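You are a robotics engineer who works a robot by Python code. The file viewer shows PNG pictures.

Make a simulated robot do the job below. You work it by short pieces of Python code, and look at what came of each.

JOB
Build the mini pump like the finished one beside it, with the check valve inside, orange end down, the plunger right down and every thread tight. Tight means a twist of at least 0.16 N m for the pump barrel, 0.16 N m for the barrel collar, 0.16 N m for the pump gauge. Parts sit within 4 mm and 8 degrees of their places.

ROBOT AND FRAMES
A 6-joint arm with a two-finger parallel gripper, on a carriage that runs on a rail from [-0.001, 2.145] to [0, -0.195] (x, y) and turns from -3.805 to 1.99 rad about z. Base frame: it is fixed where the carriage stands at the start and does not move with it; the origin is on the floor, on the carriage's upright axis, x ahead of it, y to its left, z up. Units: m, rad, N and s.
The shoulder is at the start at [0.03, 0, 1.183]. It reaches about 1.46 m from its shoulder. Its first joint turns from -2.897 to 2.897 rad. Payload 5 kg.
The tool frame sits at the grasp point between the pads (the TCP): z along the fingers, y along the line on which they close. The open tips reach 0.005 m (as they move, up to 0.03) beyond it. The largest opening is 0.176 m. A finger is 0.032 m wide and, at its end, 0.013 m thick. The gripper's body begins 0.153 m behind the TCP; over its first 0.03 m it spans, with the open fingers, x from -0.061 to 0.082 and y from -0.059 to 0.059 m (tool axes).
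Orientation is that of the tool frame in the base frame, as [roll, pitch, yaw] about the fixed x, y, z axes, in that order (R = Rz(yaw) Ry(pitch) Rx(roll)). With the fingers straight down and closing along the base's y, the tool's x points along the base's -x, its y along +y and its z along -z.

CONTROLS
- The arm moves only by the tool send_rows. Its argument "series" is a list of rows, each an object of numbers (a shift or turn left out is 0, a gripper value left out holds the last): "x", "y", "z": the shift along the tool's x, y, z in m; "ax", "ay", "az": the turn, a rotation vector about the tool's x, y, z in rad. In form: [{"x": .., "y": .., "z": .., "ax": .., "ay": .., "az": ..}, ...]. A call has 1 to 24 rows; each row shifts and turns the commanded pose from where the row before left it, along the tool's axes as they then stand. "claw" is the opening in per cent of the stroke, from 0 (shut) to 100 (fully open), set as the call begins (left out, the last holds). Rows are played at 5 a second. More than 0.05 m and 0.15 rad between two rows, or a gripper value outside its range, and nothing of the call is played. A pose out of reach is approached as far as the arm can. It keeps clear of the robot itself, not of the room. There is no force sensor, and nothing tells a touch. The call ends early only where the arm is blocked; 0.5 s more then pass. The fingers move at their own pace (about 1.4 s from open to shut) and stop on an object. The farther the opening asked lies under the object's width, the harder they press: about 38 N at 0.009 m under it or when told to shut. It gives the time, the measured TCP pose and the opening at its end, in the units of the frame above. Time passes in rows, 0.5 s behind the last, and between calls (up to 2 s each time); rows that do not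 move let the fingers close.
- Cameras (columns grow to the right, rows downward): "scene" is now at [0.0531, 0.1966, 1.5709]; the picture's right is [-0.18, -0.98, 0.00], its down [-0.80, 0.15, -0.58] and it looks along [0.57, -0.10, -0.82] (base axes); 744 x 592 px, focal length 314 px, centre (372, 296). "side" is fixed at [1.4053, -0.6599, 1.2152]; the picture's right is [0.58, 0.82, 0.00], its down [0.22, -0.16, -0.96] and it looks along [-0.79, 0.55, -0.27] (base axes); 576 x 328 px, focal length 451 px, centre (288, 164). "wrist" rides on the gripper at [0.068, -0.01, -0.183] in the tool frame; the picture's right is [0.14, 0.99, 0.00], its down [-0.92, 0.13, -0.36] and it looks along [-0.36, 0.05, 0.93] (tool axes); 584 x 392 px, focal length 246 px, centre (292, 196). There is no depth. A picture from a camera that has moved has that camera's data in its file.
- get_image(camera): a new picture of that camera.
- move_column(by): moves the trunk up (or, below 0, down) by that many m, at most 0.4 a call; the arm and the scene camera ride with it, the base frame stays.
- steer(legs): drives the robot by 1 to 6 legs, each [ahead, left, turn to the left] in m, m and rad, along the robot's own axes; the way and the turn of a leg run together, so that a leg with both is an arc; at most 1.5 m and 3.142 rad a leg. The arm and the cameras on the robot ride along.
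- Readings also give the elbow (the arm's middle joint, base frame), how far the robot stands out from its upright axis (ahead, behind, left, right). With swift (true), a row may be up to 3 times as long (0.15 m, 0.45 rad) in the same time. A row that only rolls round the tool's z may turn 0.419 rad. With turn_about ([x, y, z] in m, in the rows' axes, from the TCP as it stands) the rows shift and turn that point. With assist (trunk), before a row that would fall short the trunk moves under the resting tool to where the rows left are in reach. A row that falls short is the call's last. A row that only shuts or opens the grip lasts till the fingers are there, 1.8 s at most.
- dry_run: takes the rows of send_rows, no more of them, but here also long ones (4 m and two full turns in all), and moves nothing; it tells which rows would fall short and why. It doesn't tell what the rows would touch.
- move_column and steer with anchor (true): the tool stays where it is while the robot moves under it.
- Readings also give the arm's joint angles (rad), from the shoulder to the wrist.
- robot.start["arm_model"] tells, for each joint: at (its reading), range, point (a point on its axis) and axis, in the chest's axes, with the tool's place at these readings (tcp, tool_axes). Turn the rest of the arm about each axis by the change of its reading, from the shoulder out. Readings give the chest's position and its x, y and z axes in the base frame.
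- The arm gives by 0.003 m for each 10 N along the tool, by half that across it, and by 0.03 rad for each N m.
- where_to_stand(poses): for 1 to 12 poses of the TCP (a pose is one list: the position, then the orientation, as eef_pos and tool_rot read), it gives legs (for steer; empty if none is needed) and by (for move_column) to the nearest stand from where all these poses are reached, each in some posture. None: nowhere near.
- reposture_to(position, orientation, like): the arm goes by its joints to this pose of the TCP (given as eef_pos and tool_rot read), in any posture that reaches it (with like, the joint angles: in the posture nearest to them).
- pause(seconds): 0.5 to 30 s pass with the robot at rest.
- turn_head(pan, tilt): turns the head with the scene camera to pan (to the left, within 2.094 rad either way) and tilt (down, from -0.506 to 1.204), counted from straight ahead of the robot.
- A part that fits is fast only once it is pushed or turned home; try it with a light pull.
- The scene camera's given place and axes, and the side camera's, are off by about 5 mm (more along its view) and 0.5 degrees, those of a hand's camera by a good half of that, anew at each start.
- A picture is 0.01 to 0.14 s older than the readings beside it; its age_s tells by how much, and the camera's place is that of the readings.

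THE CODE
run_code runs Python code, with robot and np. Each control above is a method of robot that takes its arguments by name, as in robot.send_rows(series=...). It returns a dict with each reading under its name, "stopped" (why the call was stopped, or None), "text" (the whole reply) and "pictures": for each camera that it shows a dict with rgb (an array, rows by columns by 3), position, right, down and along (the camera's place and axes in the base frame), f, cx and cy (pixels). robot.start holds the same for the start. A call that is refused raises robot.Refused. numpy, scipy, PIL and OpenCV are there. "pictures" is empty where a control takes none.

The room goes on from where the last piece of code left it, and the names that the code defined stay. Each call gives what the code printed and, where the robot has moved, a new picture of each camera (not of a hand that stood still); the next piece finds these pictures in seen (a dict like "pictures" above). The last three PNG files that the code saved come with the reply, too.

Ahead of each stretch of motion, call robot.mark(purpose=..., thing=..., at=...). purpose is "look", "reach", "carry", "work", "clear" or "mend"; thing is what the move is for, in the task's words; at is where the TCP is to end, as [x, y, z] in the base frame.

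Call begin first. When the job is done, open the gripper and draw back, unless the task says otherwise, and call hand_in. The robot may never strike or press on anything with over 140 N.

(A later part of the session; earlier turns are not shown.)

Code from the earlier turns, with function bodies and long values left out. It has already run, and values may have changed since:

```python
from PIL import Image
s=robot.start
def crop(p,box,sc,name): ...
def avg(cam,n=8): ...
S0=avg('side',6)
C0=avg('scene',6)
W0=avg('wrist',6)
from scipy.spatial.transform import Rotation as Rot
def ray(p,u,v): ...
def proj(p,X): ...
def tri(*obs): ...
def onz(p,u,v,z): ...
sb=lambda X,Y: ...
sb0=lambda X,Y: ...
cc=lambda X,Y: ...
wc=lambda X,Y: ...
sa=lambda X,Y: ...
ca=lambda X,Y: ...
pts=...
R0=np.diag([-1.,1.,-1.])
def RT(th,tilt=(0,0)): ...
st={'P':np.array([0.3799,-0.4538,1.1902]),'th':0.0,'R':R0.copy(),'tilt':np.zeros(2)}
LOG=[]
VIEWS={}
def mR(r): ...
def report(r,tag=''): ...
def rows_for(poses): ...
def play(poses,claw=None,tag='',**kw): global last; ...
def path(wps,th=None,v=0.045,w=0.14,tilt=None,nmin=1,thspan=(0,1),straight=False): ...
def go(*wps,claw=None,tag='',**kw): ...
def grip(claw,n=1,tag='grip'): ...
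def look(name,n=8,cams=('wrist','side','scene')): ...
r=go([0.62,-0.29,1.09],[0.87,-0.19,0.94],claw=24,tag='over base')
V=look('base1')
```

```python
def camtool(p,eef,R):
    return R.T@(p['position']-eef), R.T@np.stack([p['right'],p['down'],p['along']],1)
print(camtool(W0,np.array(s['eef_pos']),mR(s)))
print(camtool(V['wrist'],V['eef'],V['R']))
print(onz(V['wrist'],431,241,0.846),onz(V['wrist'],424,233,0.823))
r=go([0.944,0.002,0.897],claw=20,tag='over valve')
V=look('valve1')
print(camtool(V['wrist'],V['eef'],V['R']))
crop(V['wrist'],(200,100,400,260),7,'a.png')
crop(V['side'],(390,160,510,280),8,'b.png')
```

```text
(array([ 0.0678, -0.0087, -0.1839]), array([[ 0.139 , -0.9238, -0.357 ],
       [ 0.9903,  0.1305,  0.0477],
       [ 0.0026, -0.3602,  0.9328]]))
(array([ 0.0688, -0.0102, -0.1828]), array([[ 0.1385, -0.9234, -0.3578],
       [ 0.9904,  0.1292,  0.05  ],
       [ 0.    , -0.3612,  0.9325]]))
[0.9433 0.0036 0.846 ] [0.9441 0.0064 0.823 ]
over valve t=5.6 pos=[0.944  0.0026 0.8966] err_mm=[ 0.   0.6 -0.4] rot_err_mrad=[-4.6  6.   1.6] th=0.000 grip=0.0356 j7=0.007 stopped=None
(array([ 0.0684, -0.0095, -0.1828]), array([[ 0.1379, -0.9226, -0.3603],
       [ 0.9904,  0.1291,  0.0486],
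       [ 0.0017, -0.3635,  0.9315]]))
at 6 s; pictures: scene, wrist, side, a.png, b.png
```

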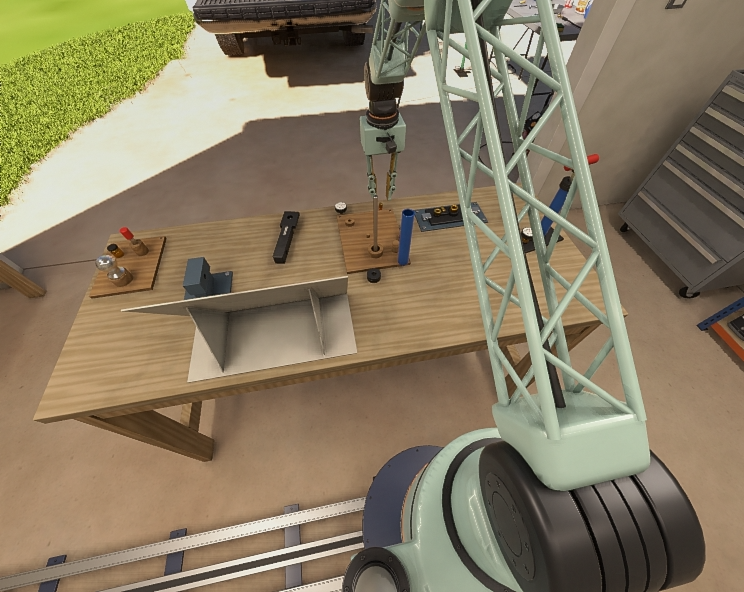

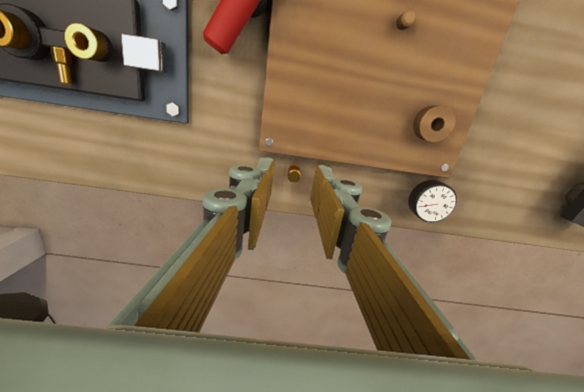

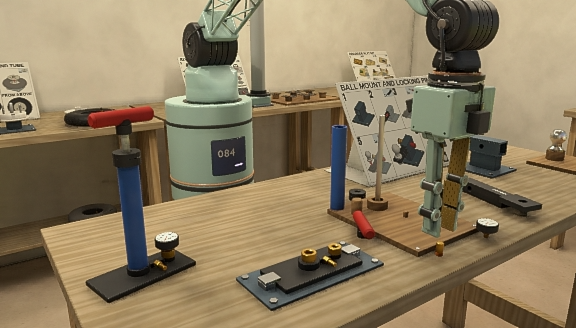

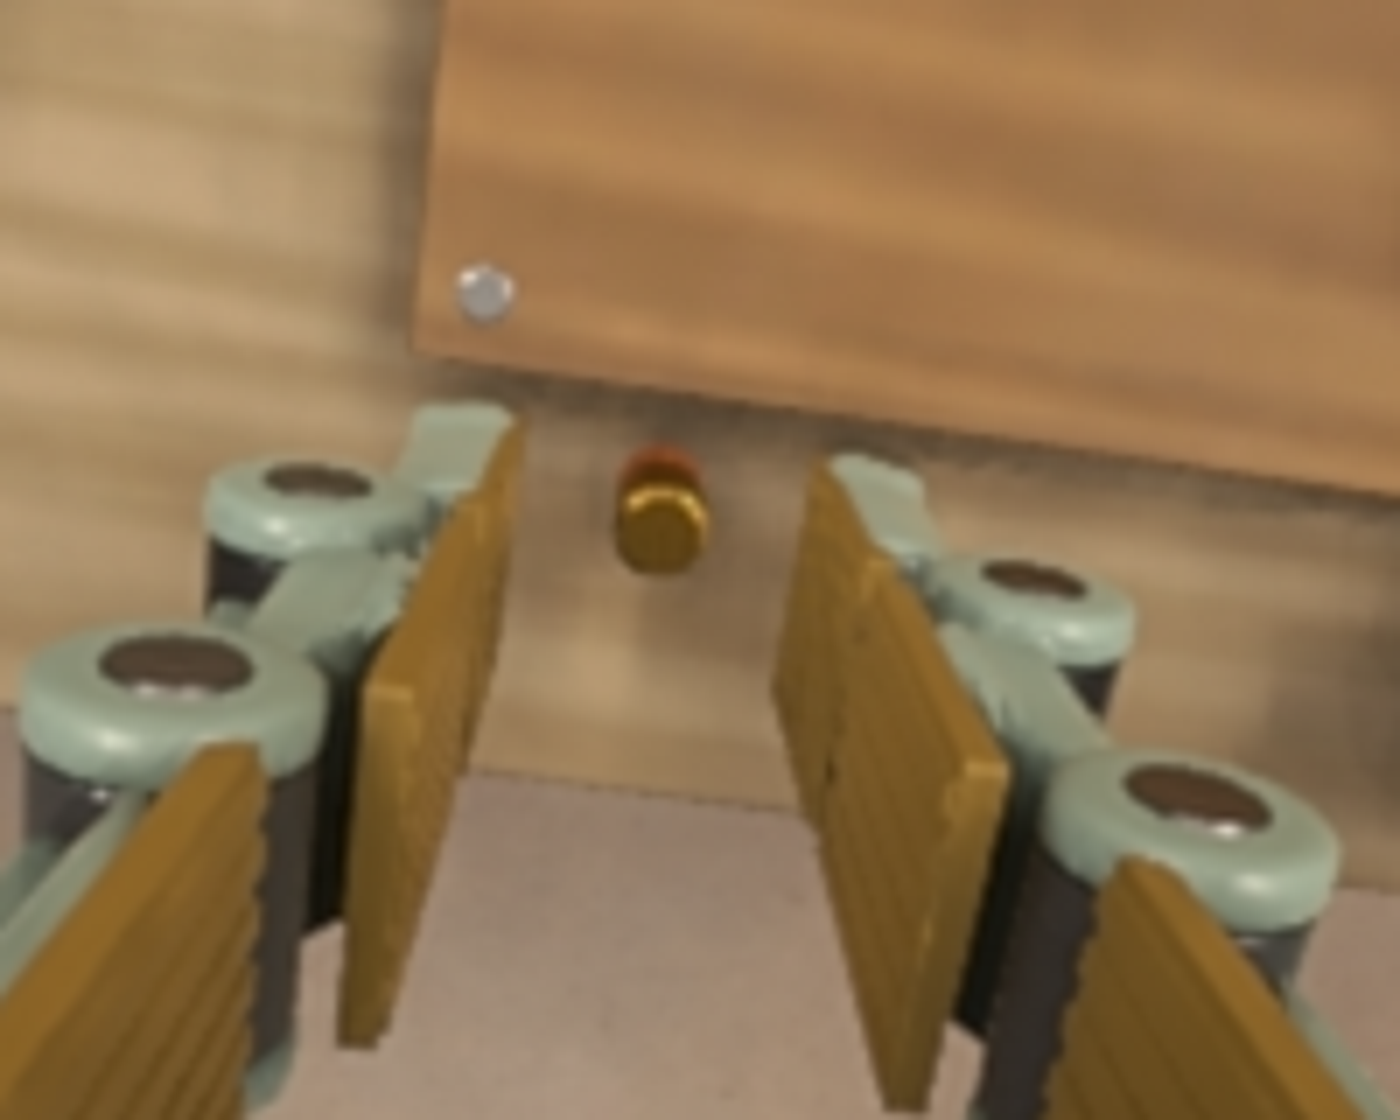

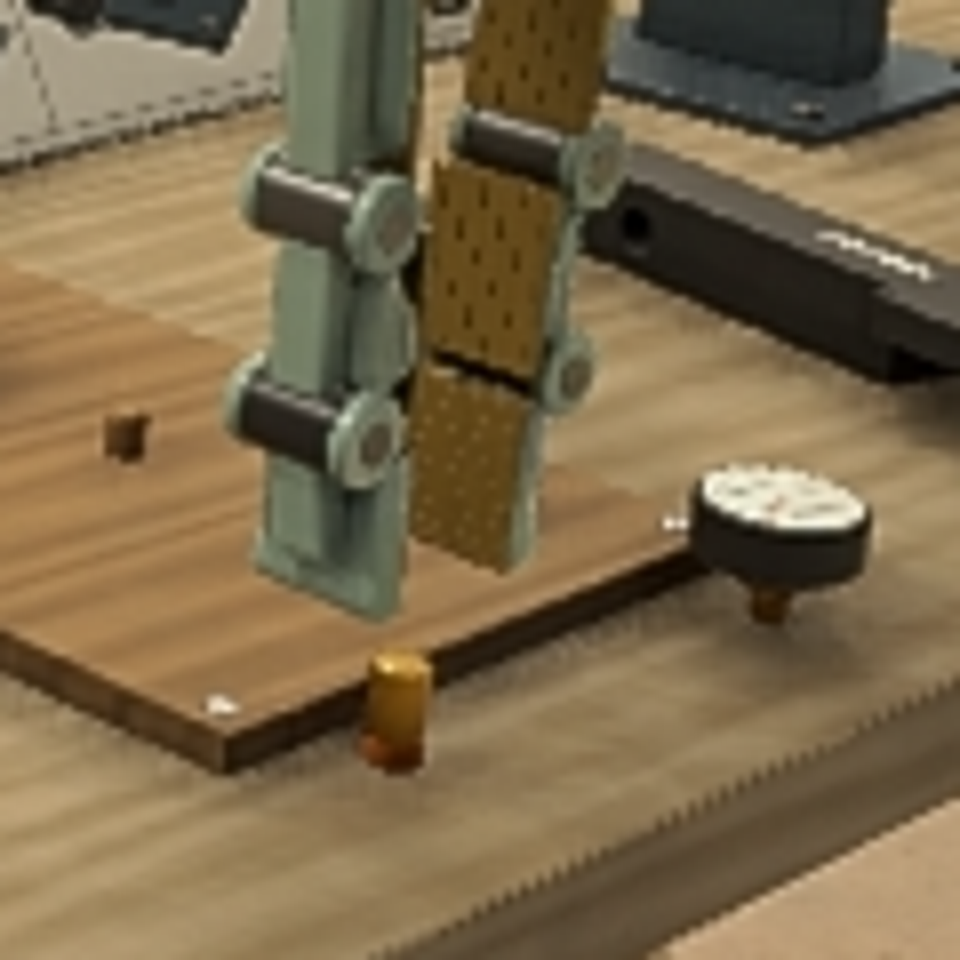

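```python
from PIL import ImageDraw
import cv2
def mosaic(items,name,half=14,sc=10,cols=5):
    # items: (label,p,u,v) ; tile centre = (u,v)
    T=2*half*sc;rows=(len(items)+cols-1)//cols
    M=Image.new('RGB',(T*cols,T*rows))
    for i,(lab,p,u,v) in enumerate(items):
        A=np.array([[1/sc,0,u-half-0.5+0.5/sc],[0,1/sc,v-half-0.5+0.5/sc]])
        t=Image.fromarray(cv2.warpAffine(p['rgb'],A,(T,T),flags=cv2.INTER_CUBIC|cv2.WARP_INVERSE_MAP))
        d=ImageDraw.Draw(t);c=T/2
        for a,b in (((c-12,c),(c-3,c)),((c+3,c),(c+12,c)),((c,c-12),(c,c-3)),((c,c+3),(c,c+12))): d.line([a,b],fill=(0,255,255))
        d.text((3,3),f"{lab} {u:.1f},{v:.1f}",fill=(255,255,0));d.rectangle([0,0,T-1,T-1],outline=(0,0,0))
        M.paste(t,((i%cols)*T,(i//cols)*T))
    M.save(name)
B1=VIEWS['base1']['wrist'];V1=VIEWS['valve1']['wrist']
b=lambda X,Y:(150+X/5,40+Y/5)
OBS={'base1':{'bolt1':b(91,269),'bolt2':b(104,648),'bolt3':b(1055,419),'boss':b(511,557),'port':b(781,590),'screwA':b(1314,879),'screwB':(542.5,233.5),'fc2':b(48,205),'fc1':b(66,682),'fc4':b(1110,373),'gholder':(545,208.5),'peg':(537,140),'gauge':(538,263.5),'valve':(433,241.5),'bc':b(1272,905)},
'valve1':{'bolt3':(170.5,2),'bolt4':(173,109.5),'port':(82,41),'screwA':(269.3,141.8),'screwB':(444.8,167.5),'fc3':(188.5,123),'gholder':(437.5,124),'peg':(408,20),'gauge':(435.5,203.5),'valve':(294.5,175.5),'bc':(259.2,150)}}
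mosaic([(k,B1,*v) for k,v in OBS['base1'].items()],'a.png')
mosaic([(k,V1,*v) for k,v in OBS['valve1'].items()],'b.png',half=20,sc=8,cols=4)
```

```text
at 6 s; pictures: a.png, b.png
```

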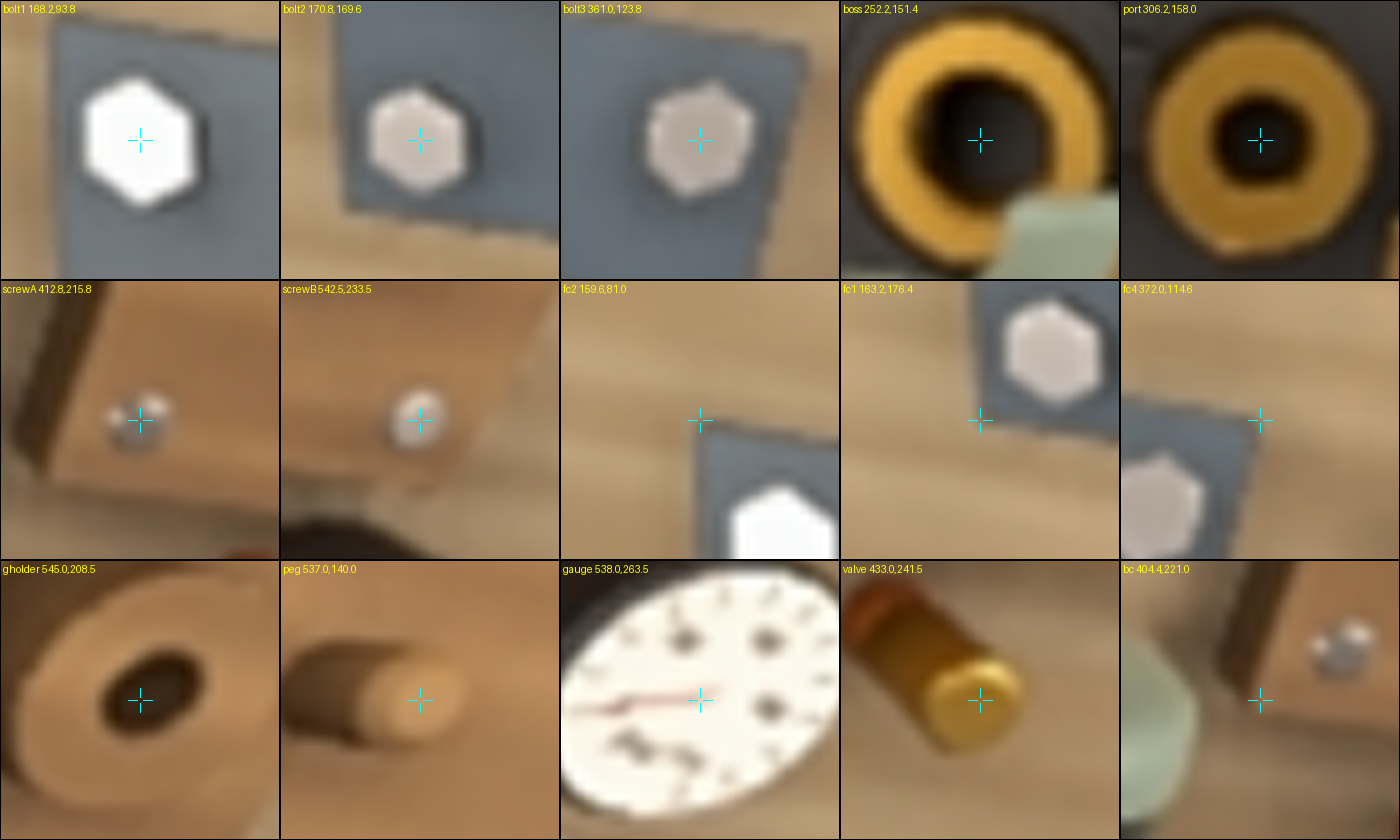

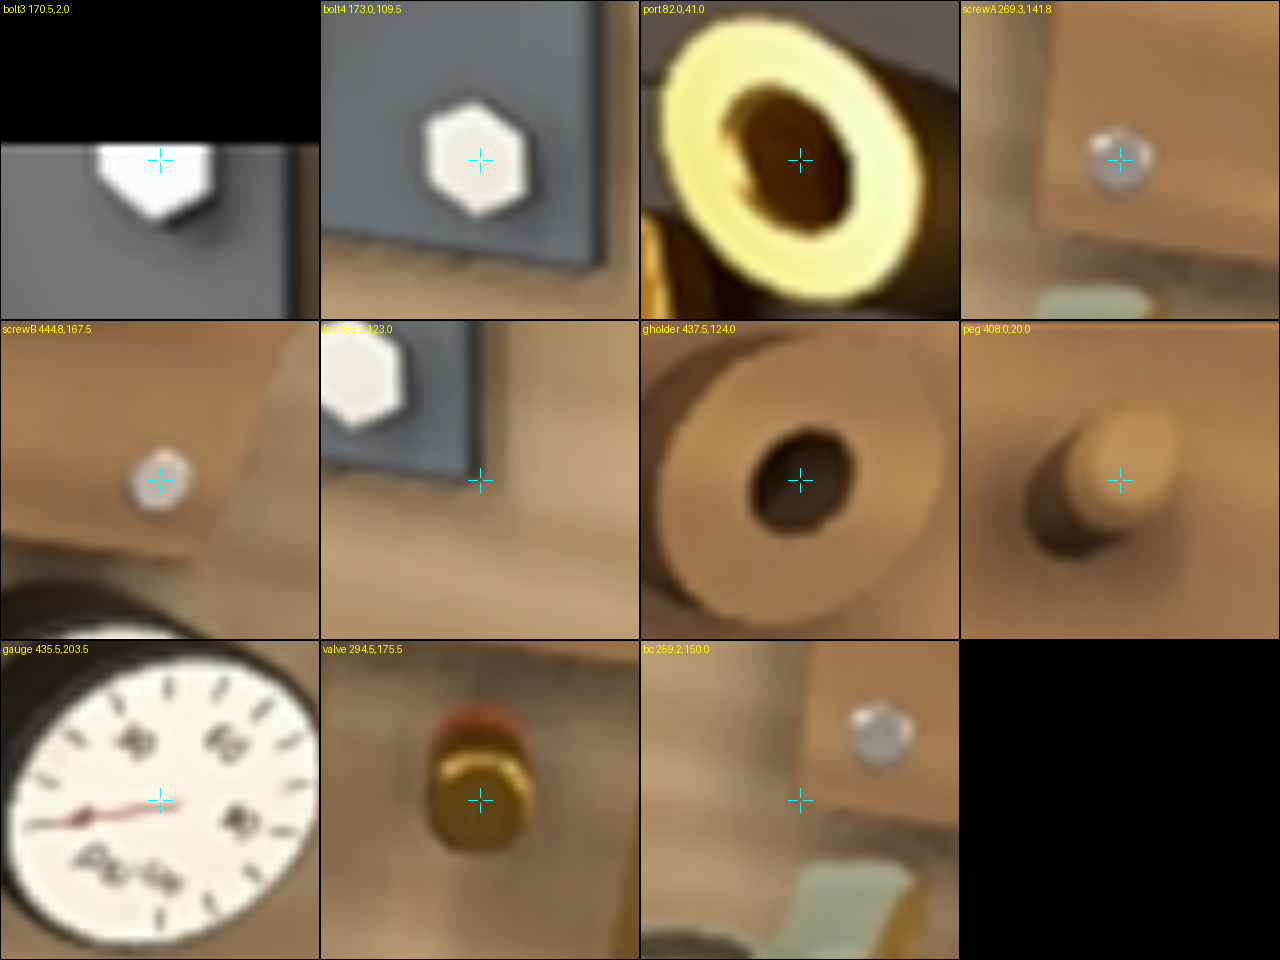

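```python
def adj(view,k,dx,dy,sc): u,v=OBS[view][k];OBS[view][k]=(u+dx/sc,v+dy/sc)
for k,d in {'bolt1':(-1,2),'bolt2':(-2,0),'bolt3':(0,-1),'boss':(2,2),'port':(1,0),'screwA':(-1,2),'screwB':(-2,-1),'fc2':(-3,2),'fc1':(-1,1),'fc4':(-1,-3),'gholder':(12,-6),'peg':(-5,-6),'gauge':(2,-8),'valve':(-6,6),'bc':(-7,-3)}.items(): adj('base1',k,*d,10)
del OBS['valve1']['bolt3']
for k,d in {'bolt4':(-4,-2),'port':(-12,-1),'screwA':(0,1),'screwB':(1,1),'fc3':(-11,1),'gholder':(1,1),'peg':(4,-17),'gauge':(1,2),'valve':(0,5),'bc':(0,1)}.items(): adj('valve1',k,*d,8)
sb2=lambda X,Y:(230+X/8,230+Y/8)
OBS['side']={'bolt1':sb2(121,371),'bolt2':sb2(350,560),'bolt3':sb2(900,98),'bolt4':sb2(1158,239),'boss':sb2(631,176),'port':sb2(837,127),'fc2':sb2(49,386),'fc1':sb2(332,628),'fc3':sb2(1231,264),
 'screwA':sb(752,1002)[1:],'screwB':sb(1150,843)[1:],'gholder':sb(977,781)[1:],'gauge':sb(1244,820)[1:],'valve':sb(911,963)[1:],'bc':sb(760,1020)[1:],'peg':sb(670,750)[1:],'rodtop':sb(505,74)[1:],'barreltop':sb(207,152)[1:],'collar':sb(332,605)[1:],'holder':sb(473,660)[1:],'fgauge':sa(533,808)[1:]}
OBS['scene']={'bolt1':cc(1272,273)[1:],'bolt2':cc(1200,148)[1:],'bolt3':cc(795,339)[1:],'bolt4':cc(738,212)[1:],'boss':cc(1035,180)[1:],'port':cc(902,206)[1:],'fc2':cc(1305,296)[1:],'fc1':cc(1213,135)[1:],'fc4':cc(772,371)[1:],
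 'screwA':cc(520,203)[1:],'screwB':cc(120,252)[1:],'gholder':cc(198,287)[1:],'gauge':cc(126,167)[1:],'valve':cc(448,150)[1:],'rodtop':cc(404,93)[1:],'barreltop':cc(666,221)[1:],'collar':cc(392,710)[1:],'holder':cc(404,507)[1:],'fgauge':ca(986,412)[1:]}
OBS['start']={'bolt1':wc(413,342)[1:],'bolt2':wc(388,443)[1:],'bolt3':wc(747,378)[1:],'bolt4':wc(714,476)[1:],'boss':wc(564,452)[1:],'port':wc(654,455)[1:],'gholder':wc(1091,513)[1:],'gauge':wc(1086,604)[1:],'fgauge':wc(309,203)[1:]}
mosaic([(k,S0,*v) for k,v in OBS['side'].items()],'a.png',half=12,sc=10,cols=6)
mosaic([(k,C0,*v) for k,v in OBS['scene'].items()],'b.png',half=8,sc=14,cols=6)
mosaic([(k,W0,*v) for k,v in OBS['start'].items()],'c.png',half=8,sc=14,cols=5)
```

```text
at 6 s; pictures: a.png, b.png, c.png
```

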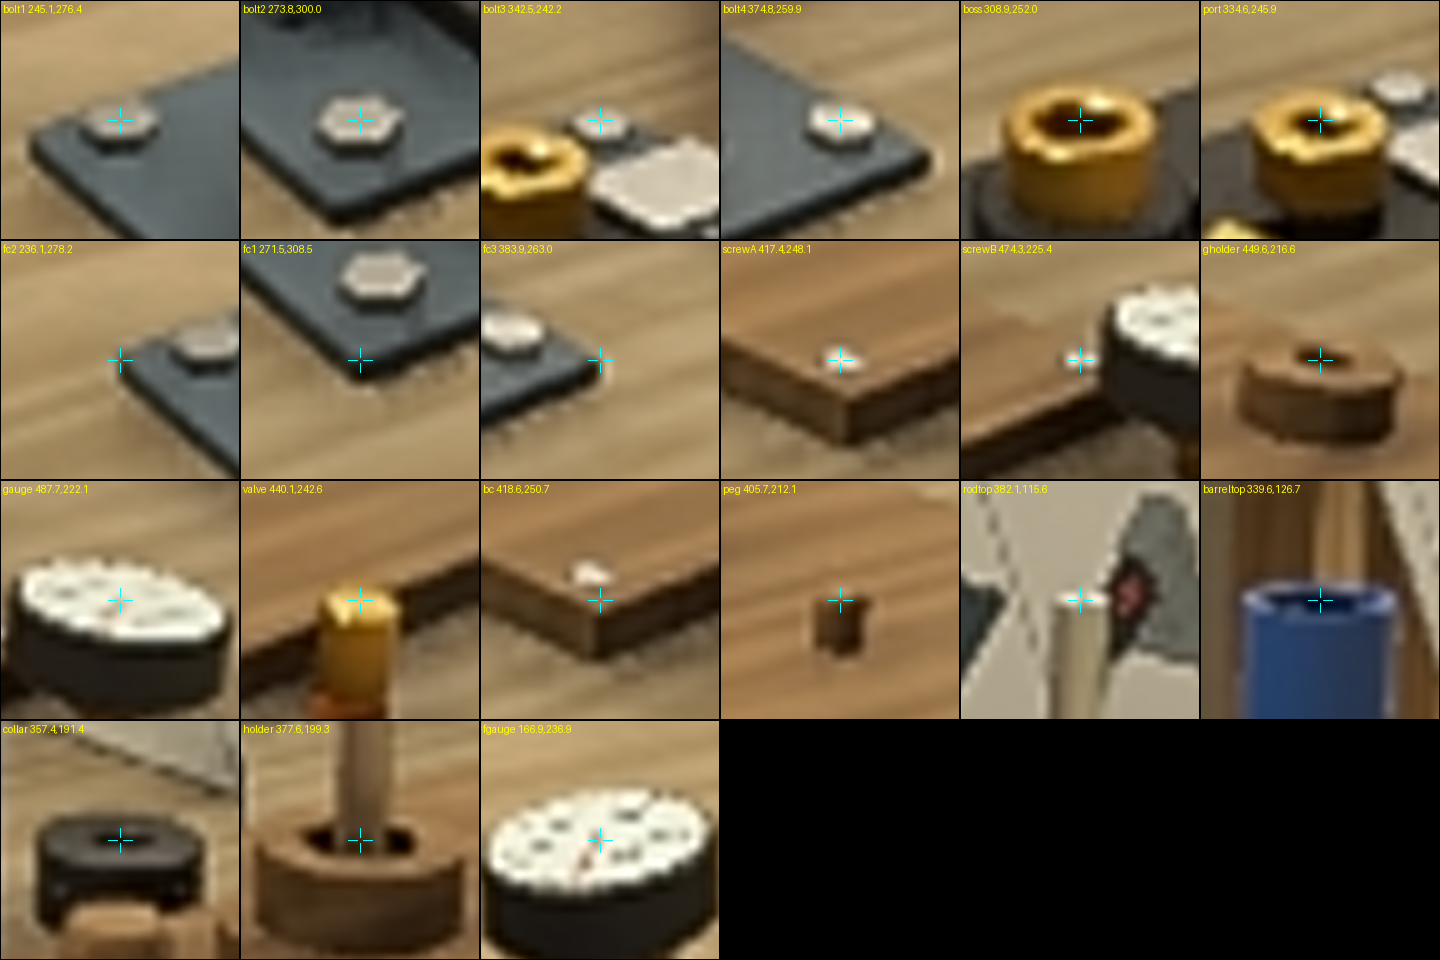

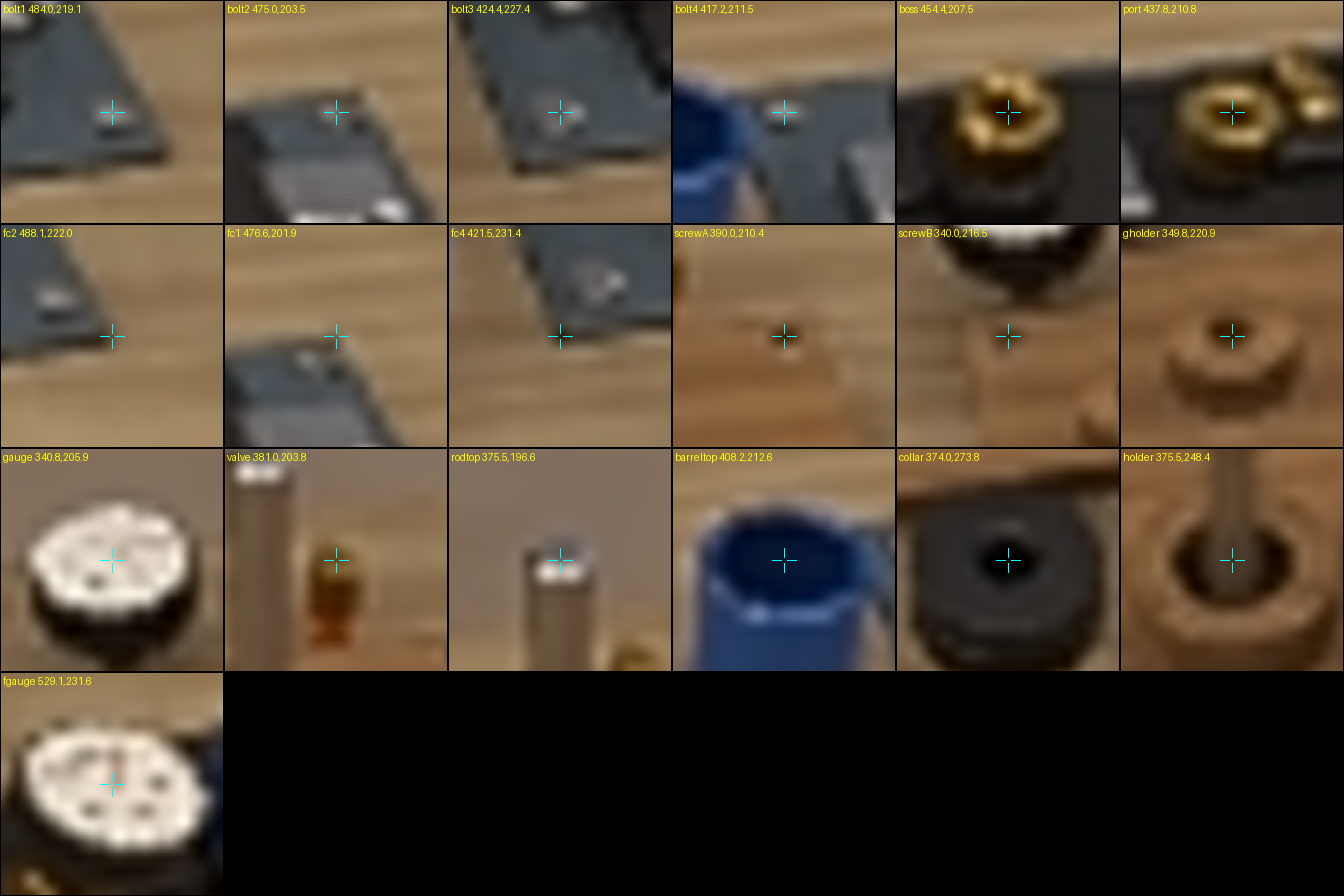

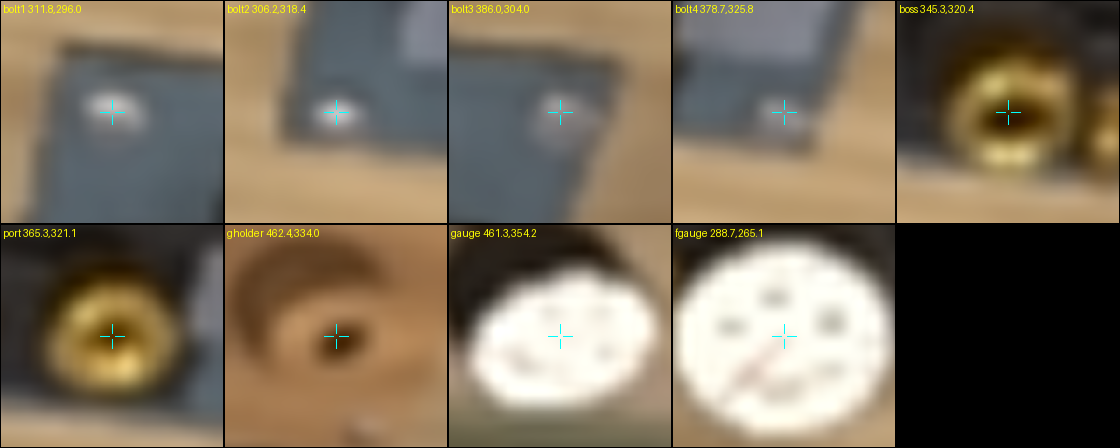

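```python
from scipy.optimize import least_squares
for k,d in {'bolt1':(0,10),'bolt2':(0,8),'bolt3':(3,8),'bolt4':(-3,8),'boss':(2,2),'port':(-1,3),'gholder':(3,5),'gauge':(2,4),'fgauge':(-2,2)}.items(): adj('start',k,*d,14)
for k,d in {'bolt3':(0,3),'bolt4':(1,2),'boss':(0,1),'port':(-1,2),'gauge':(2,2),'valve':(0,4),'gholder':(2,0),'fc2':(0,0),'fc3':(0,2)}.items(): adj('side',k,*d,10)
for k,d in {'bolt3':(0,-1),'gholder':(-2,-3),'gauge':(-3,-2),'fgauge':(4,3),'screwB':(-2,0)}.items(): adj('scene',k,*d,14)
CAM={'side':S0,'scene':C0,'start':W0,'base1':B1,'valve1':V1}
def apply(p,d):
    A=np.stack([p['right'],p['down'],p['along']],1);U,_,Vt=np.linalg.svd(A);A=U@Vt
    q=dict(p);q['position']=p['position']+A@d[:3];A=A@Rot.from_rotvec(d[3:6]).as_matrix()
    q['right'],q['down'],q['along']=A.T;return q
CAL={}
def bundle(si=(0.0004,0.0015),verbose=True):
    names=sorted({k for v in OBS.values() for k in v if sum(k in w for w in OBS.values())>1})
    wv=[v for v in OBS if v not in('side','scene')]
    X0=np.array([tri(*[(CAM[v],*OBS[v][k]) for v in OBS if k in OBS[v]])[0] for k in names])
    def unpack(x):
        c={'side':apply(S0,x[0:6]),'scene':apply(C0,x[6:12])}
        for i,v in enumerate(wv): c[v]=apply(apply(CAM[v],x[12:18]),x[18+6*i:24+6*i])
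        return c,x[18+6*len(wv):].reshape(-1,3)
    sg=np.r_[[.004,.004,.008],[.007]*3,[.004,.004,.008],[.007]*3,[.002,.002,.004],[.004]*3,([si[0]]*3+[si[1]]*3)*len(wv)]
    def f(x):
        c,X=unpack(x);r=[x[:len(sg)]/sg]
        for v in OBS:
            ks=[k for k in OBS[v] if k in names]
            r.append(((proj(c[v],X[[names.index(k) for k in ks]])-np.array([OBS[v][k] for k in ks]))/(0.4 if v=='start' else 0.25)).ravel())
        return np.concatenate(r)
    sol=least_squares(f,np.r_[np.zeros(len(sg)),X0.ravel()],loss='soft_l1',f_scale=2,x_scale=0.001)
    c,X=unpack(sol.x);cov=np.linalg.inv(sol.jac.T@sol.jac);sd=np.sqrt(np.diag(cov))
    CAL.update(side=sol.x[:6],scene=sol.x[6:12],wrist=sol.x[12:18],cams=c,pts=dict(zip(names,X)))
    if verbose:
        print('cost',sol.cost,'n',len(sol.fun)-len(sol.x))
        for n_,i in (('side',0),('scene',6),('wrist',12)):print(n_,np.round(sol.x[i:i+6]*1000,1),'+-',np.round(sd[i:i+6]*1000,1))
        for i,v in enumerate(wv):print(v,np.round(sol.x[18+6*i:24+6*i]*1000,1))
        for k,x in zip(names,X):print(k,x,{v:np.round(proj(c[v],x)-OBS[v][k],1).tolist() for v in OBS if k in OBS[v] and np.abs(proj(c[v],x)-OBS[v][k]).max()>0.45})
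    return sol
sol=bundle()
sol=bundle((0.00005,0.0002))
```

```text
cost 23.77391332384697 n 82
side [-0.9 -0.8 -3.2  0.6 -2.4  6.6] +- [2.5 3.1 2.7 3.3 2.3 2.5]
scene [-3.1  0.5  1.8  1.3 -1.4  4.8] +- [3.1 3.1 3.8 3.  2.7 2.4]
wrist [-0.5 -0.2  0.1 -2.9  2.1 -2.4] +- [1.8 1.8 2.9 2.2 2.2 2.2]
base1 [-0.1  0.   0.4 -0.3 -1.3 -0.3]
valve1 [ 0.1 -0.1 -0.3  0.4  0.6  0.7]
start [ 0.1  0.  -0.1 -0.6  0.9 -0.8]
barreltop [ 0.6756 -0.0105  1.0254] {}
bc [ 0.9263 -0.0335  0.8344] {'base1': [0.2, 0.6], 'side': [-0.3, 0.5]}
bolt1 [ 0.8143 -0.3356  0.8319] {}
bolt2 [ 0.9005 -0.3356  0.8317] {}
bolt3 [ 0.8141 -0.1191  0.8322] {}
bolt4 [ 0.8999 -0.1192  0.8314] {'scene': [0.1, -0.5]}
boss [ 0.8571 -0.2346  0.8638] {}
collar [0.6367 0.0881 0.8437] {}
fc1 [ 0.9122 -0.3471  0.8277] {}
fc2 [ 0.8028 -0.347   0.8269] {}
fc3 [ 0.9115 -0.1075  0.8266] {}
fc4 [ 0.8024 -0.1074  0.8262] {}
fgauge [ 0.6849 -0.4185  0.8776] {}
gauge [0.9504 0.147  0.8548] {}
gholder [0.8773 0.1261 0.8476] {}
holder [0.7267 0.0658 0.8548] {}
peg [0.8018 0.0759 0.8447] {}
port [ 0.8567 -0.1766  0.8583] {}
rodtop [0.7264 0.0671 1.0488] {}
screwA [ 0.9171 -0.0244  0.8342] {}
screwB [0.9171 0.156  0.8342] {'scene': [-0.1, 0.5]}
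valve [0.9443 0.0047 0.8473] {}
cost 43.31974044404958 n 82
side [-1.1 -1.  -3.6  1.6 -2.9  5.1] +- [2.2 3.1 2.3 3.2 1.9 2.1]
scene [-2.1 -0.2  2.2  1.8 -2.   6. ] +- [2.9 3.1 3.4 2.9 2.5 1.9]
wrist [-0.6 -0.3 -1.  -4.4  1.4 -2.3] +- [1.8 1.8 2.9 1.1 1.4 1.3]
base1 [-0.   0.   0.  -0.1 -0.8  0. ]
valve1 [ 0.  -0.  -0.   0.1  0.1  0. ]
start [ 0.  -0.  -0.  -0.   0.3 -0.1]
barreltop [ 0.6751 -0.0111  1.0269] {}
bc [ 0.9261 -0.0338  0.8361] {'base1': [0.2, 0.7]}
bolt1 [ 0.814  -0.3359  0.8328] {'start': [0.1, -0.5]}
bolt2 [ 0.9004 -0.3359  0.8327] {'start': [0.7, -0.1]}
bolt3 [ 0.8138 -0.1193  0.8336] {'start': [0.5, 0.1]}
bolt4 [ 0.8999 -0.1195  0.8327] {'scene': [0.0, -0.5]}
boss [ 0.8568 -0.2348  0.8649] {'start': [0.5, 0.1]}
collar [0.6365 0.0875 0.8456] {}
fc1 [ 0.912  -0.3474  0.8287] {}
fc2 [ 0.8025 -0.3472  0.8278] {}
fc3 [ 0.9115 -0.1078  0.8281] {}
fc4 [ 0.8022 -0.1076  0.8278] {}
fgauge [ 0.685  -0.419   0.8784] {}
gauge [0.95   0.146  0.8568] {'base1': [-0.5, -0.1], 'start': [0.5, -0.1]}
gholder [0.8772 0.125  0.8496] {'start': [0.7, -0.0]}
holder [0.7265 0.0651 0.8566] {}
peg [0.8021 0.075  0.8467] {'base1': [-0.3, 0.5]}
port [ 0.8567 -0.1768  0.8594] {'start': [0.6, -0.1]}
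rodtop [0.7259 0.0663 1.0504] {}
screwA [ 0.9169 -0.0247  0.8359] {}
screwB [0.9169 0.1548 0.8364] {}
valve [0.944  0.0043 0.8491] {}
at 6 s; pictures: none, as the robot has not moved
```

```python
sol=bundle(verbose=False)
Sc=CAL['cams']['side'];Vc=CAL['cams']['valve1']
V=VIEWS['valve1']
v=lambda X,Y:(200+X/7,100+Y/7);sv=lambda X,Y:(390+X/8,160+Y/8)
print('far finger +x corner',tri((Vc,*v(772,690)),(Sc,*sv(500,572))))
def onplane(p,u,v,ax,val):
    o,d=ray(p,u,v);return o+d*(val-o[ax])/d[ax]
for z in (0.872,0.870,0.868):
    print(z,[onz(Vc,*v(*q),z) for q in ((525,415),(815,457),(772,690),(492,650))])
# nominal mount from mean of readings
Ms=[camtool(W0,np.array(s['eef_pos']),mR(s))]+[camtool(w['wrist'],w['eef'],w['R']) for w in VIEWS.values()]
mp=np.mean([m[0] for m in Ms],0);mr=Rot.from_matrix([m[1] for m in Ms]).mean().as_matrix()
def toolfrom(p):
    A=np.stack([p['right'],p['down'],p['along']],1);R=Rot.from_matrix(A@mr.T).as_matrix();return p['position']-R@mp,R
for k in ('start','base1','valve1'):
    for p in (CAM[k],apply(CAL['cams'][k],-CAL['wrist'])):
        P_,R_=toolfrom(p);print(k,P_,np.round(Rot.from_matrix(R_@R0.T).as_rotvec()*1000,1))
def circ(c,r,n=60):
    t=np.linspace(0,2*np.pi,n);return np.array(c)+r*np.stack([np.cos(t),np.sin(t),0*t],1)
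def overlay(p,box,sc,curves,name):
    im=Image.fromarray(p['rgb']).crop(box);im=im.resize((int(im.width*sc),int(im.height*sc)),Image.BICUBIC);d=ImageDraw.Draw(im)
    for c in curves:
        q=(proj(p,c)-box[:2])*sc
        if q.ndim==1:q=q[None]
        for x in q:d.ellipse([x[0]-1,x[1]-1,x[0]+1,x[1]+1],fill=(0,255,255))
    if name:im.save(name)
    return im
vp=CAL['pts']['valve'];bp=CAL['pts']['boss'];pp=CAL['pts']['port'];gp=CAL['pts']['gauge']
overlay(Sc,(425,195,510,265),14,[circ(vp,.006,24),circ([vp[0],vp[1],0.8235],.006,24),circ(gp,.021,40),circ(gp-[0,0,.015],.021,40),circ([gp[0],gp[1],.8235],.004,20)],'a.png')
overlay(CAL['cams']['base1'],(225,125,330,180),12,[circ(bp,.013,40),circ(bp,.007,30),circ(pp,.012,40),circ(pp,.005,30)],'b.png')
```

```text
far finger +x corner (array([0.9566, 0.021 , 0.8703]), [array([-0.0194, -0.0311]), array([ 0.0186, -0.0044])])
0.872 [array([ 0.9247, -0.0152,  0.872 ]), array([0.9248, 0.0208, 0.872 ]), array([0.956 , 0.0208, 0.872 ]), array([ 0.9557, -0.0158,  0.872 ])]
0.87 [array([ 0.9251, -0.0153,  0.87  ]), array([0.9252, 0.0211, 0.87  ]), array([0.9568, 0.0211, 0.87  ]), array([ 0.9565, -0.0159,  0.87  ])]
0.868 [array([ 0.9256, -0.0154,  0.868 ]), array([0.9257, 0.0214, 0.868 ]), array([0.9575, 0.0213, 0.868 ]), array([ 0.9572, -0.016 ,  0.868 ])]
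start [ 0.3802 -0.4532  1.1908] [ 0.2  0.4 -1.1]
start [ 0.3802 -0.453   1.1909] [ 0.9 -0.1 -0. ]
base1 [ 0.8688 -0.1899  0.9409] [1.9 4.6 3.7]
base1 [ 0.8691 -0.1902  0.9405] [0.7 4.2 3.4]
valve1 [0.9443 0.0025 0.8963] [-4.5  4.   1. ]
valve1 [0.944  0.0027 0.8965] [-3.8  4.5  0.6]
at 6 s; pictures: a.png, b.png
```

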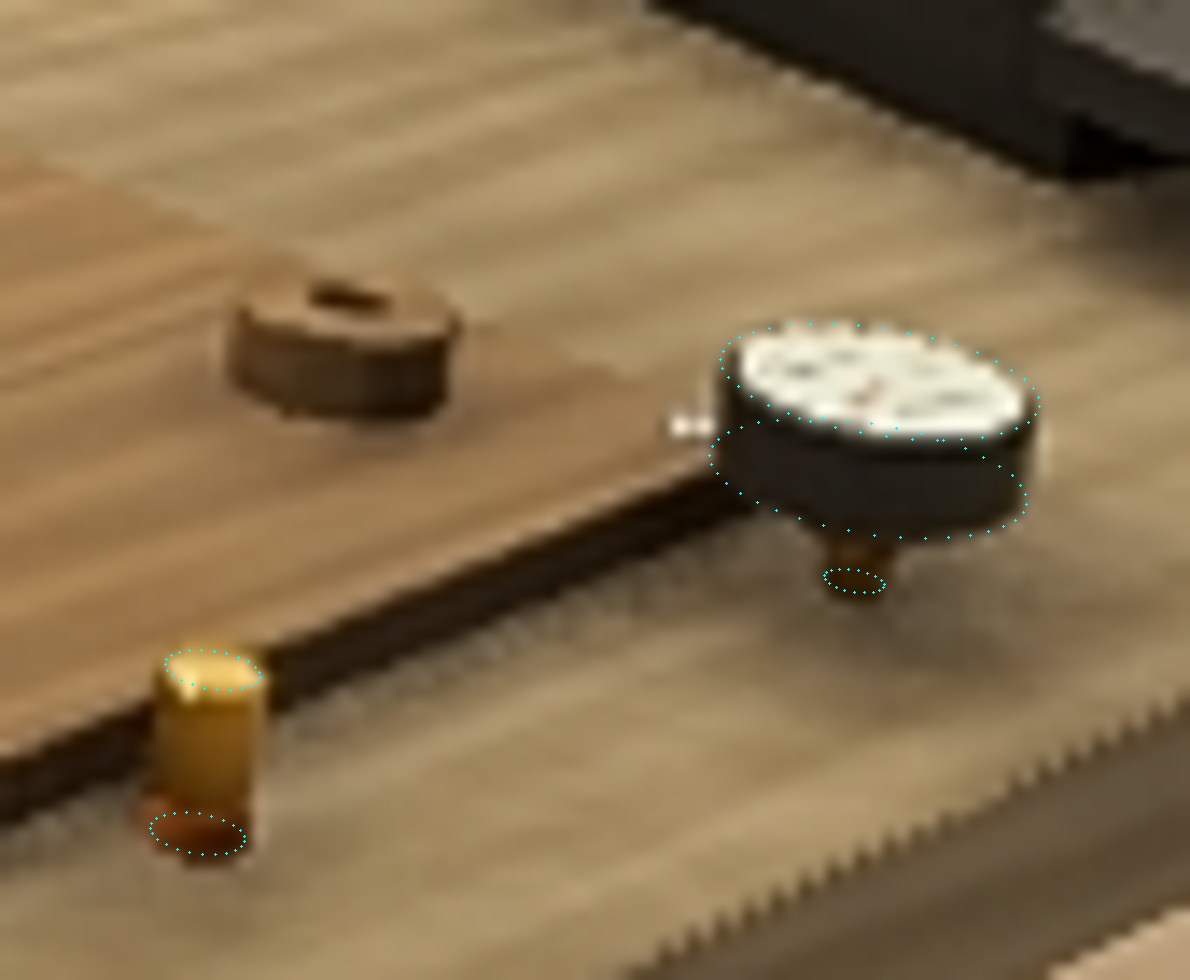

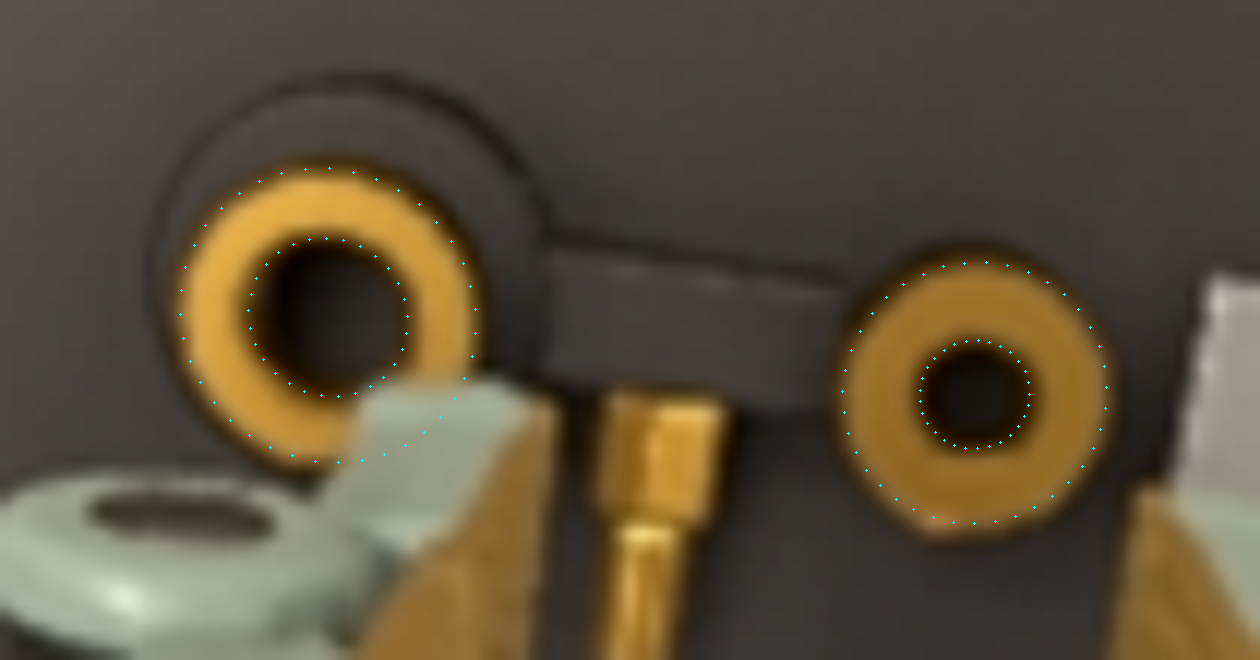

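```python
VIEWS['start']={'wrist':W0,'eef':np.array(s['eef_pos']),'R':mR(s),'cmd':np.array(s['eef_pos']),'th':0,'grip':0.1762}
def nominal():
    global mp,mr
    Ms=[camtool(w['wrist'],w['eef'],w['R']) for w in VIEWS.values()]
    mp=np.mean([m[0] for m in Ms],0);mr=Rot.from_matrix([m[1] for m in Ms]).mean().as_matrix()
def fused(V):
    P_,R_=toolfrom(V['wrist'])
    return (P_+V['eef']+0.7*V['cmd'])/2.7 if np.linalg.norm(V['cmd']-V['eef'])<0.0015 else (P_+V['eef'])/2,Rot.from_matrix([R_,V['R']]).mean().as_matrix()
def camat(P_,R_,base,d):
    q=dict(base);q['position']=P_+R_@mp;q['right'],q['down'],q['along']=(R_@mr).T;return apply(q,d)
# pad corner observations: (view, camera, sx, sy, u, v)
FING=[('valve1','wrist',1,-1,*v(525,415)),('valve1','wrist',1,1,*v(815,457)),('valve1','wrist',-1,1,*v(772,690)),('valve1','wrist',-1,-1,*v(492,650)),('valve1','side',-1,1,*sv(500,572)),
      ('base1','wrist',1,-1,*b(606,597)),('base1','wrist',1,1,*b(852,630)),('base1','wrist',-1,1,*b(820,797))]
def bundle(si=(0.0003,0.001),verbose=True):
    nominal()
    names=sorted({k for v in OBS.values() for k in v if sum(k in w for w in OBS.values())>1})
    wv=[v for v in OBS if v not in('side','scene')]
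    F={v:fused(VIEWS[v]) for v in wv}
    c0={'side':S0,'scene':C0,**{v:VIEWS[v]['wrist'] for v in wv}}
    X0=np.array([tri(*[(c0[v],*OBS[v][k]) for v in OBS if k in OBS[v]])[0] for k in names])
    def unpack(x):
        c={'side':apply(S0,x[0:6]),'scene':apply(C0,x[6:12])};T={}
        for i,v in enumerate(wv):
            d=x[21+6*i:27+6*i];T[v]=(F[v][0]+d[:3],Rot.from_rotvec(d[3:]).as_matrix()@F[v][1]);c[v]=camat(*T[v],c0[v],x[12:18])
        return c,T,x[21+6*len(wv):].reshape(-1,3)
    sg=np.r_[[.004,.004,.008],[.007]*3,[.004,.004,.008],[.007]*3,[.002,.002,.004],[.004]*3,[.003,.0005,.0005],([si[0]]*3+[si[1]]*3)*len(wv)]
    def f(x):
        c,T,X=unpack(x);r=[x[:len(sg)]/sg]
        for v in OBS:
            ks=[k for k in OBS[v] if k in names]
            r.append(((proj(c[v],X[[names.index(k) for k in ks]])-np.array([OBS[v][k] for k in ks]))/(0.4 if v=='start' else 0.25)).ravel())
        for v,cam,sx,sy,uu,vv in FING:
            q=T[v][0]+T[v][1]@np.array([sx*(0.016+x[19]),sy*(VIEWS[v]['grip']/2+x[20]),0.027+x[18]])
            r.append((proj(c[v] if cam=='wrist' else c[cam],q)-[uu,vv])/0.6)
        return np.concatenate(r)
    sol=least_squares(f,np.r_[np.zeros(len(sg)),X0.ravel()],loss='soft_l1',f_scale=2,x_scale=0.001)
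    c,T,X=unpack(sol.x);cov=np.linalg.inv(sol.jac.T@sol.jac);sd=np.sqrt(np.diag(cov))
    CAL.update(side=sol.x[:6],scene=sol.x[6:12],wrist=sol.x[12:18],cams=c,T=T,pts=dict(zip(names,X)),tip=0.027+sol.x[18])
    if verbose:
        print('cost',sol.cost,'n',len(sol.fun)-len(sol.x),'finger',sol.x[18:21]*1000)
        for n_,i in (('side',0),('scene',6),('wrist',12)):print(n_,np.round(sol.x[i:i+6]*1000,1),'+-',np.round(sd[i:i+6]*1000,1))
        for i,v in enumerate(wv):print(v,np.round(sol.x[21+6*i:27+6*i]*1000,1),T[v][0],np.round(Rot.from_matrix(T[v][1]@RT(VIEWS[v]['th']).T).as_rotvec()*1000,1))
        for k,x in zip(names,X):print(k,x,{v:np.round(proj(c[v],x)-OBS[v][k],1).tolist() for v in OBS if k in OBS[v] and np.abs(proj(c[v],x)-OBS[v][k]).max()>0.5})
    return sol
sol=bundle()
```

```text
cost 27.533066516720762 n 98 finger [-0.2294 -0.2612  0.3273]
side [ 1.5  0.  -4.4 -0.5 -3.4  4.8] +- [1.8 2.8 1.8 3.  2.1 2.2]
scene [-2.1  0.1  6.3  3.3 -2.2  4.1] +- [2.7 3.  3.  2.8 2.5 2.2]
wrist [-1.2  1.9  2.  -4.4  2.3 -3.7] +- [0.5 0.8 2.  1.7 1.8 1.8]
base1 [ 0.  -0.3 -0.2 -0.6 -0.1 -0.1] [ 0.8694 -0.1901  0.9406] [0.6 4.2 3.6]
valve1 [-0.1  0.2  0.1  0.5  0.1 -0.4] [0.944  0.0026 0.8967] [-4.   5.1  0.9]
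start [ 0.   0.1  0.   0.2 -0.1  0.8] [ 0.38   -0.4535  1.1905] [ 1.1 -0.4 -0.6]
barreltop [ 0.6785 -0.0111  1.0243] {}
bc [ 0.9293 -0.0338  0.834 ] {'base1': [0.2, 0.6]}
bolt1 [ 0.8179 -0.3356  0.8312] {}
bolt2 [ 0.904  -0.3355  0.8311] {}
bolt3 [ 0.8174 -0.1194  0.8316] {}
bolt4 [ 0.9031 -0.1195  0.831 ] {'scene': [0.1, -0.5]}
boss [ 0.8605 -0.2347  0.8631] {}
collar [0.6399 0.0873 0.8429] {}
fc1 [ 0.9157 -0.347   0.8272] {}
fc2 [ 0.8064 -0.347   0.8262] {}
fc3 [ 0.9147 -0.1078  0.8262] {}
fc4 [ 0.8058 -0.1077  0.8256] {}
fgauge [ 0.6887 -0.4186  0.8765] {}
gauge [0.9531 0.1464 0.8545] {}
gholder [0.8801 0.1254 0.8471] {}
holder [0.7298 0.0651 0.8541] {}
peg [0.8049 0.0752 0.8442] {}
port [ 0.86   -0.1768  0.8578] {}
rodtop [0.729  0.0664 1.0478] {}
screwA [ 0.9201 -0.0247  0.8338] {}
screwB [0.9199 0.1553 0.8339] {}
valve [0.9472 0.0044 0.847 ] {}
at 6 s; pictures: none, as the robot has not moved
```

```python
r=go([0.9472,0.0041,0.8645],v=0.015,tag='down')
r=grip(3.5,n=2)
V=look('valve2')
crop(V['wrist'],(240,140,350,230),10,'a.png')
crop(V['side'],(400,195,480,275),11,'b.png')
```

```text
down t=6.9 pos=[0.9453 0.0033 0.8661] err_mm=[-1.9 -0.8  1.6] rot_err_mrad=[-0.6  3.   2.6] th=0.000 grip=0.0356 j7=0.002 stopped=None
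grip t=8.0 pos=[0.9455 0.0032 0.866 ] err_mm=[-1.7 -0.9  1.5] rot_err_mrad=[-0.6  3.   2.6] th=0.000 grip=0.0137 j7=0.002 stopped=None
at 8 s; pictures: scene, wrist, side, a.png, b.png
```

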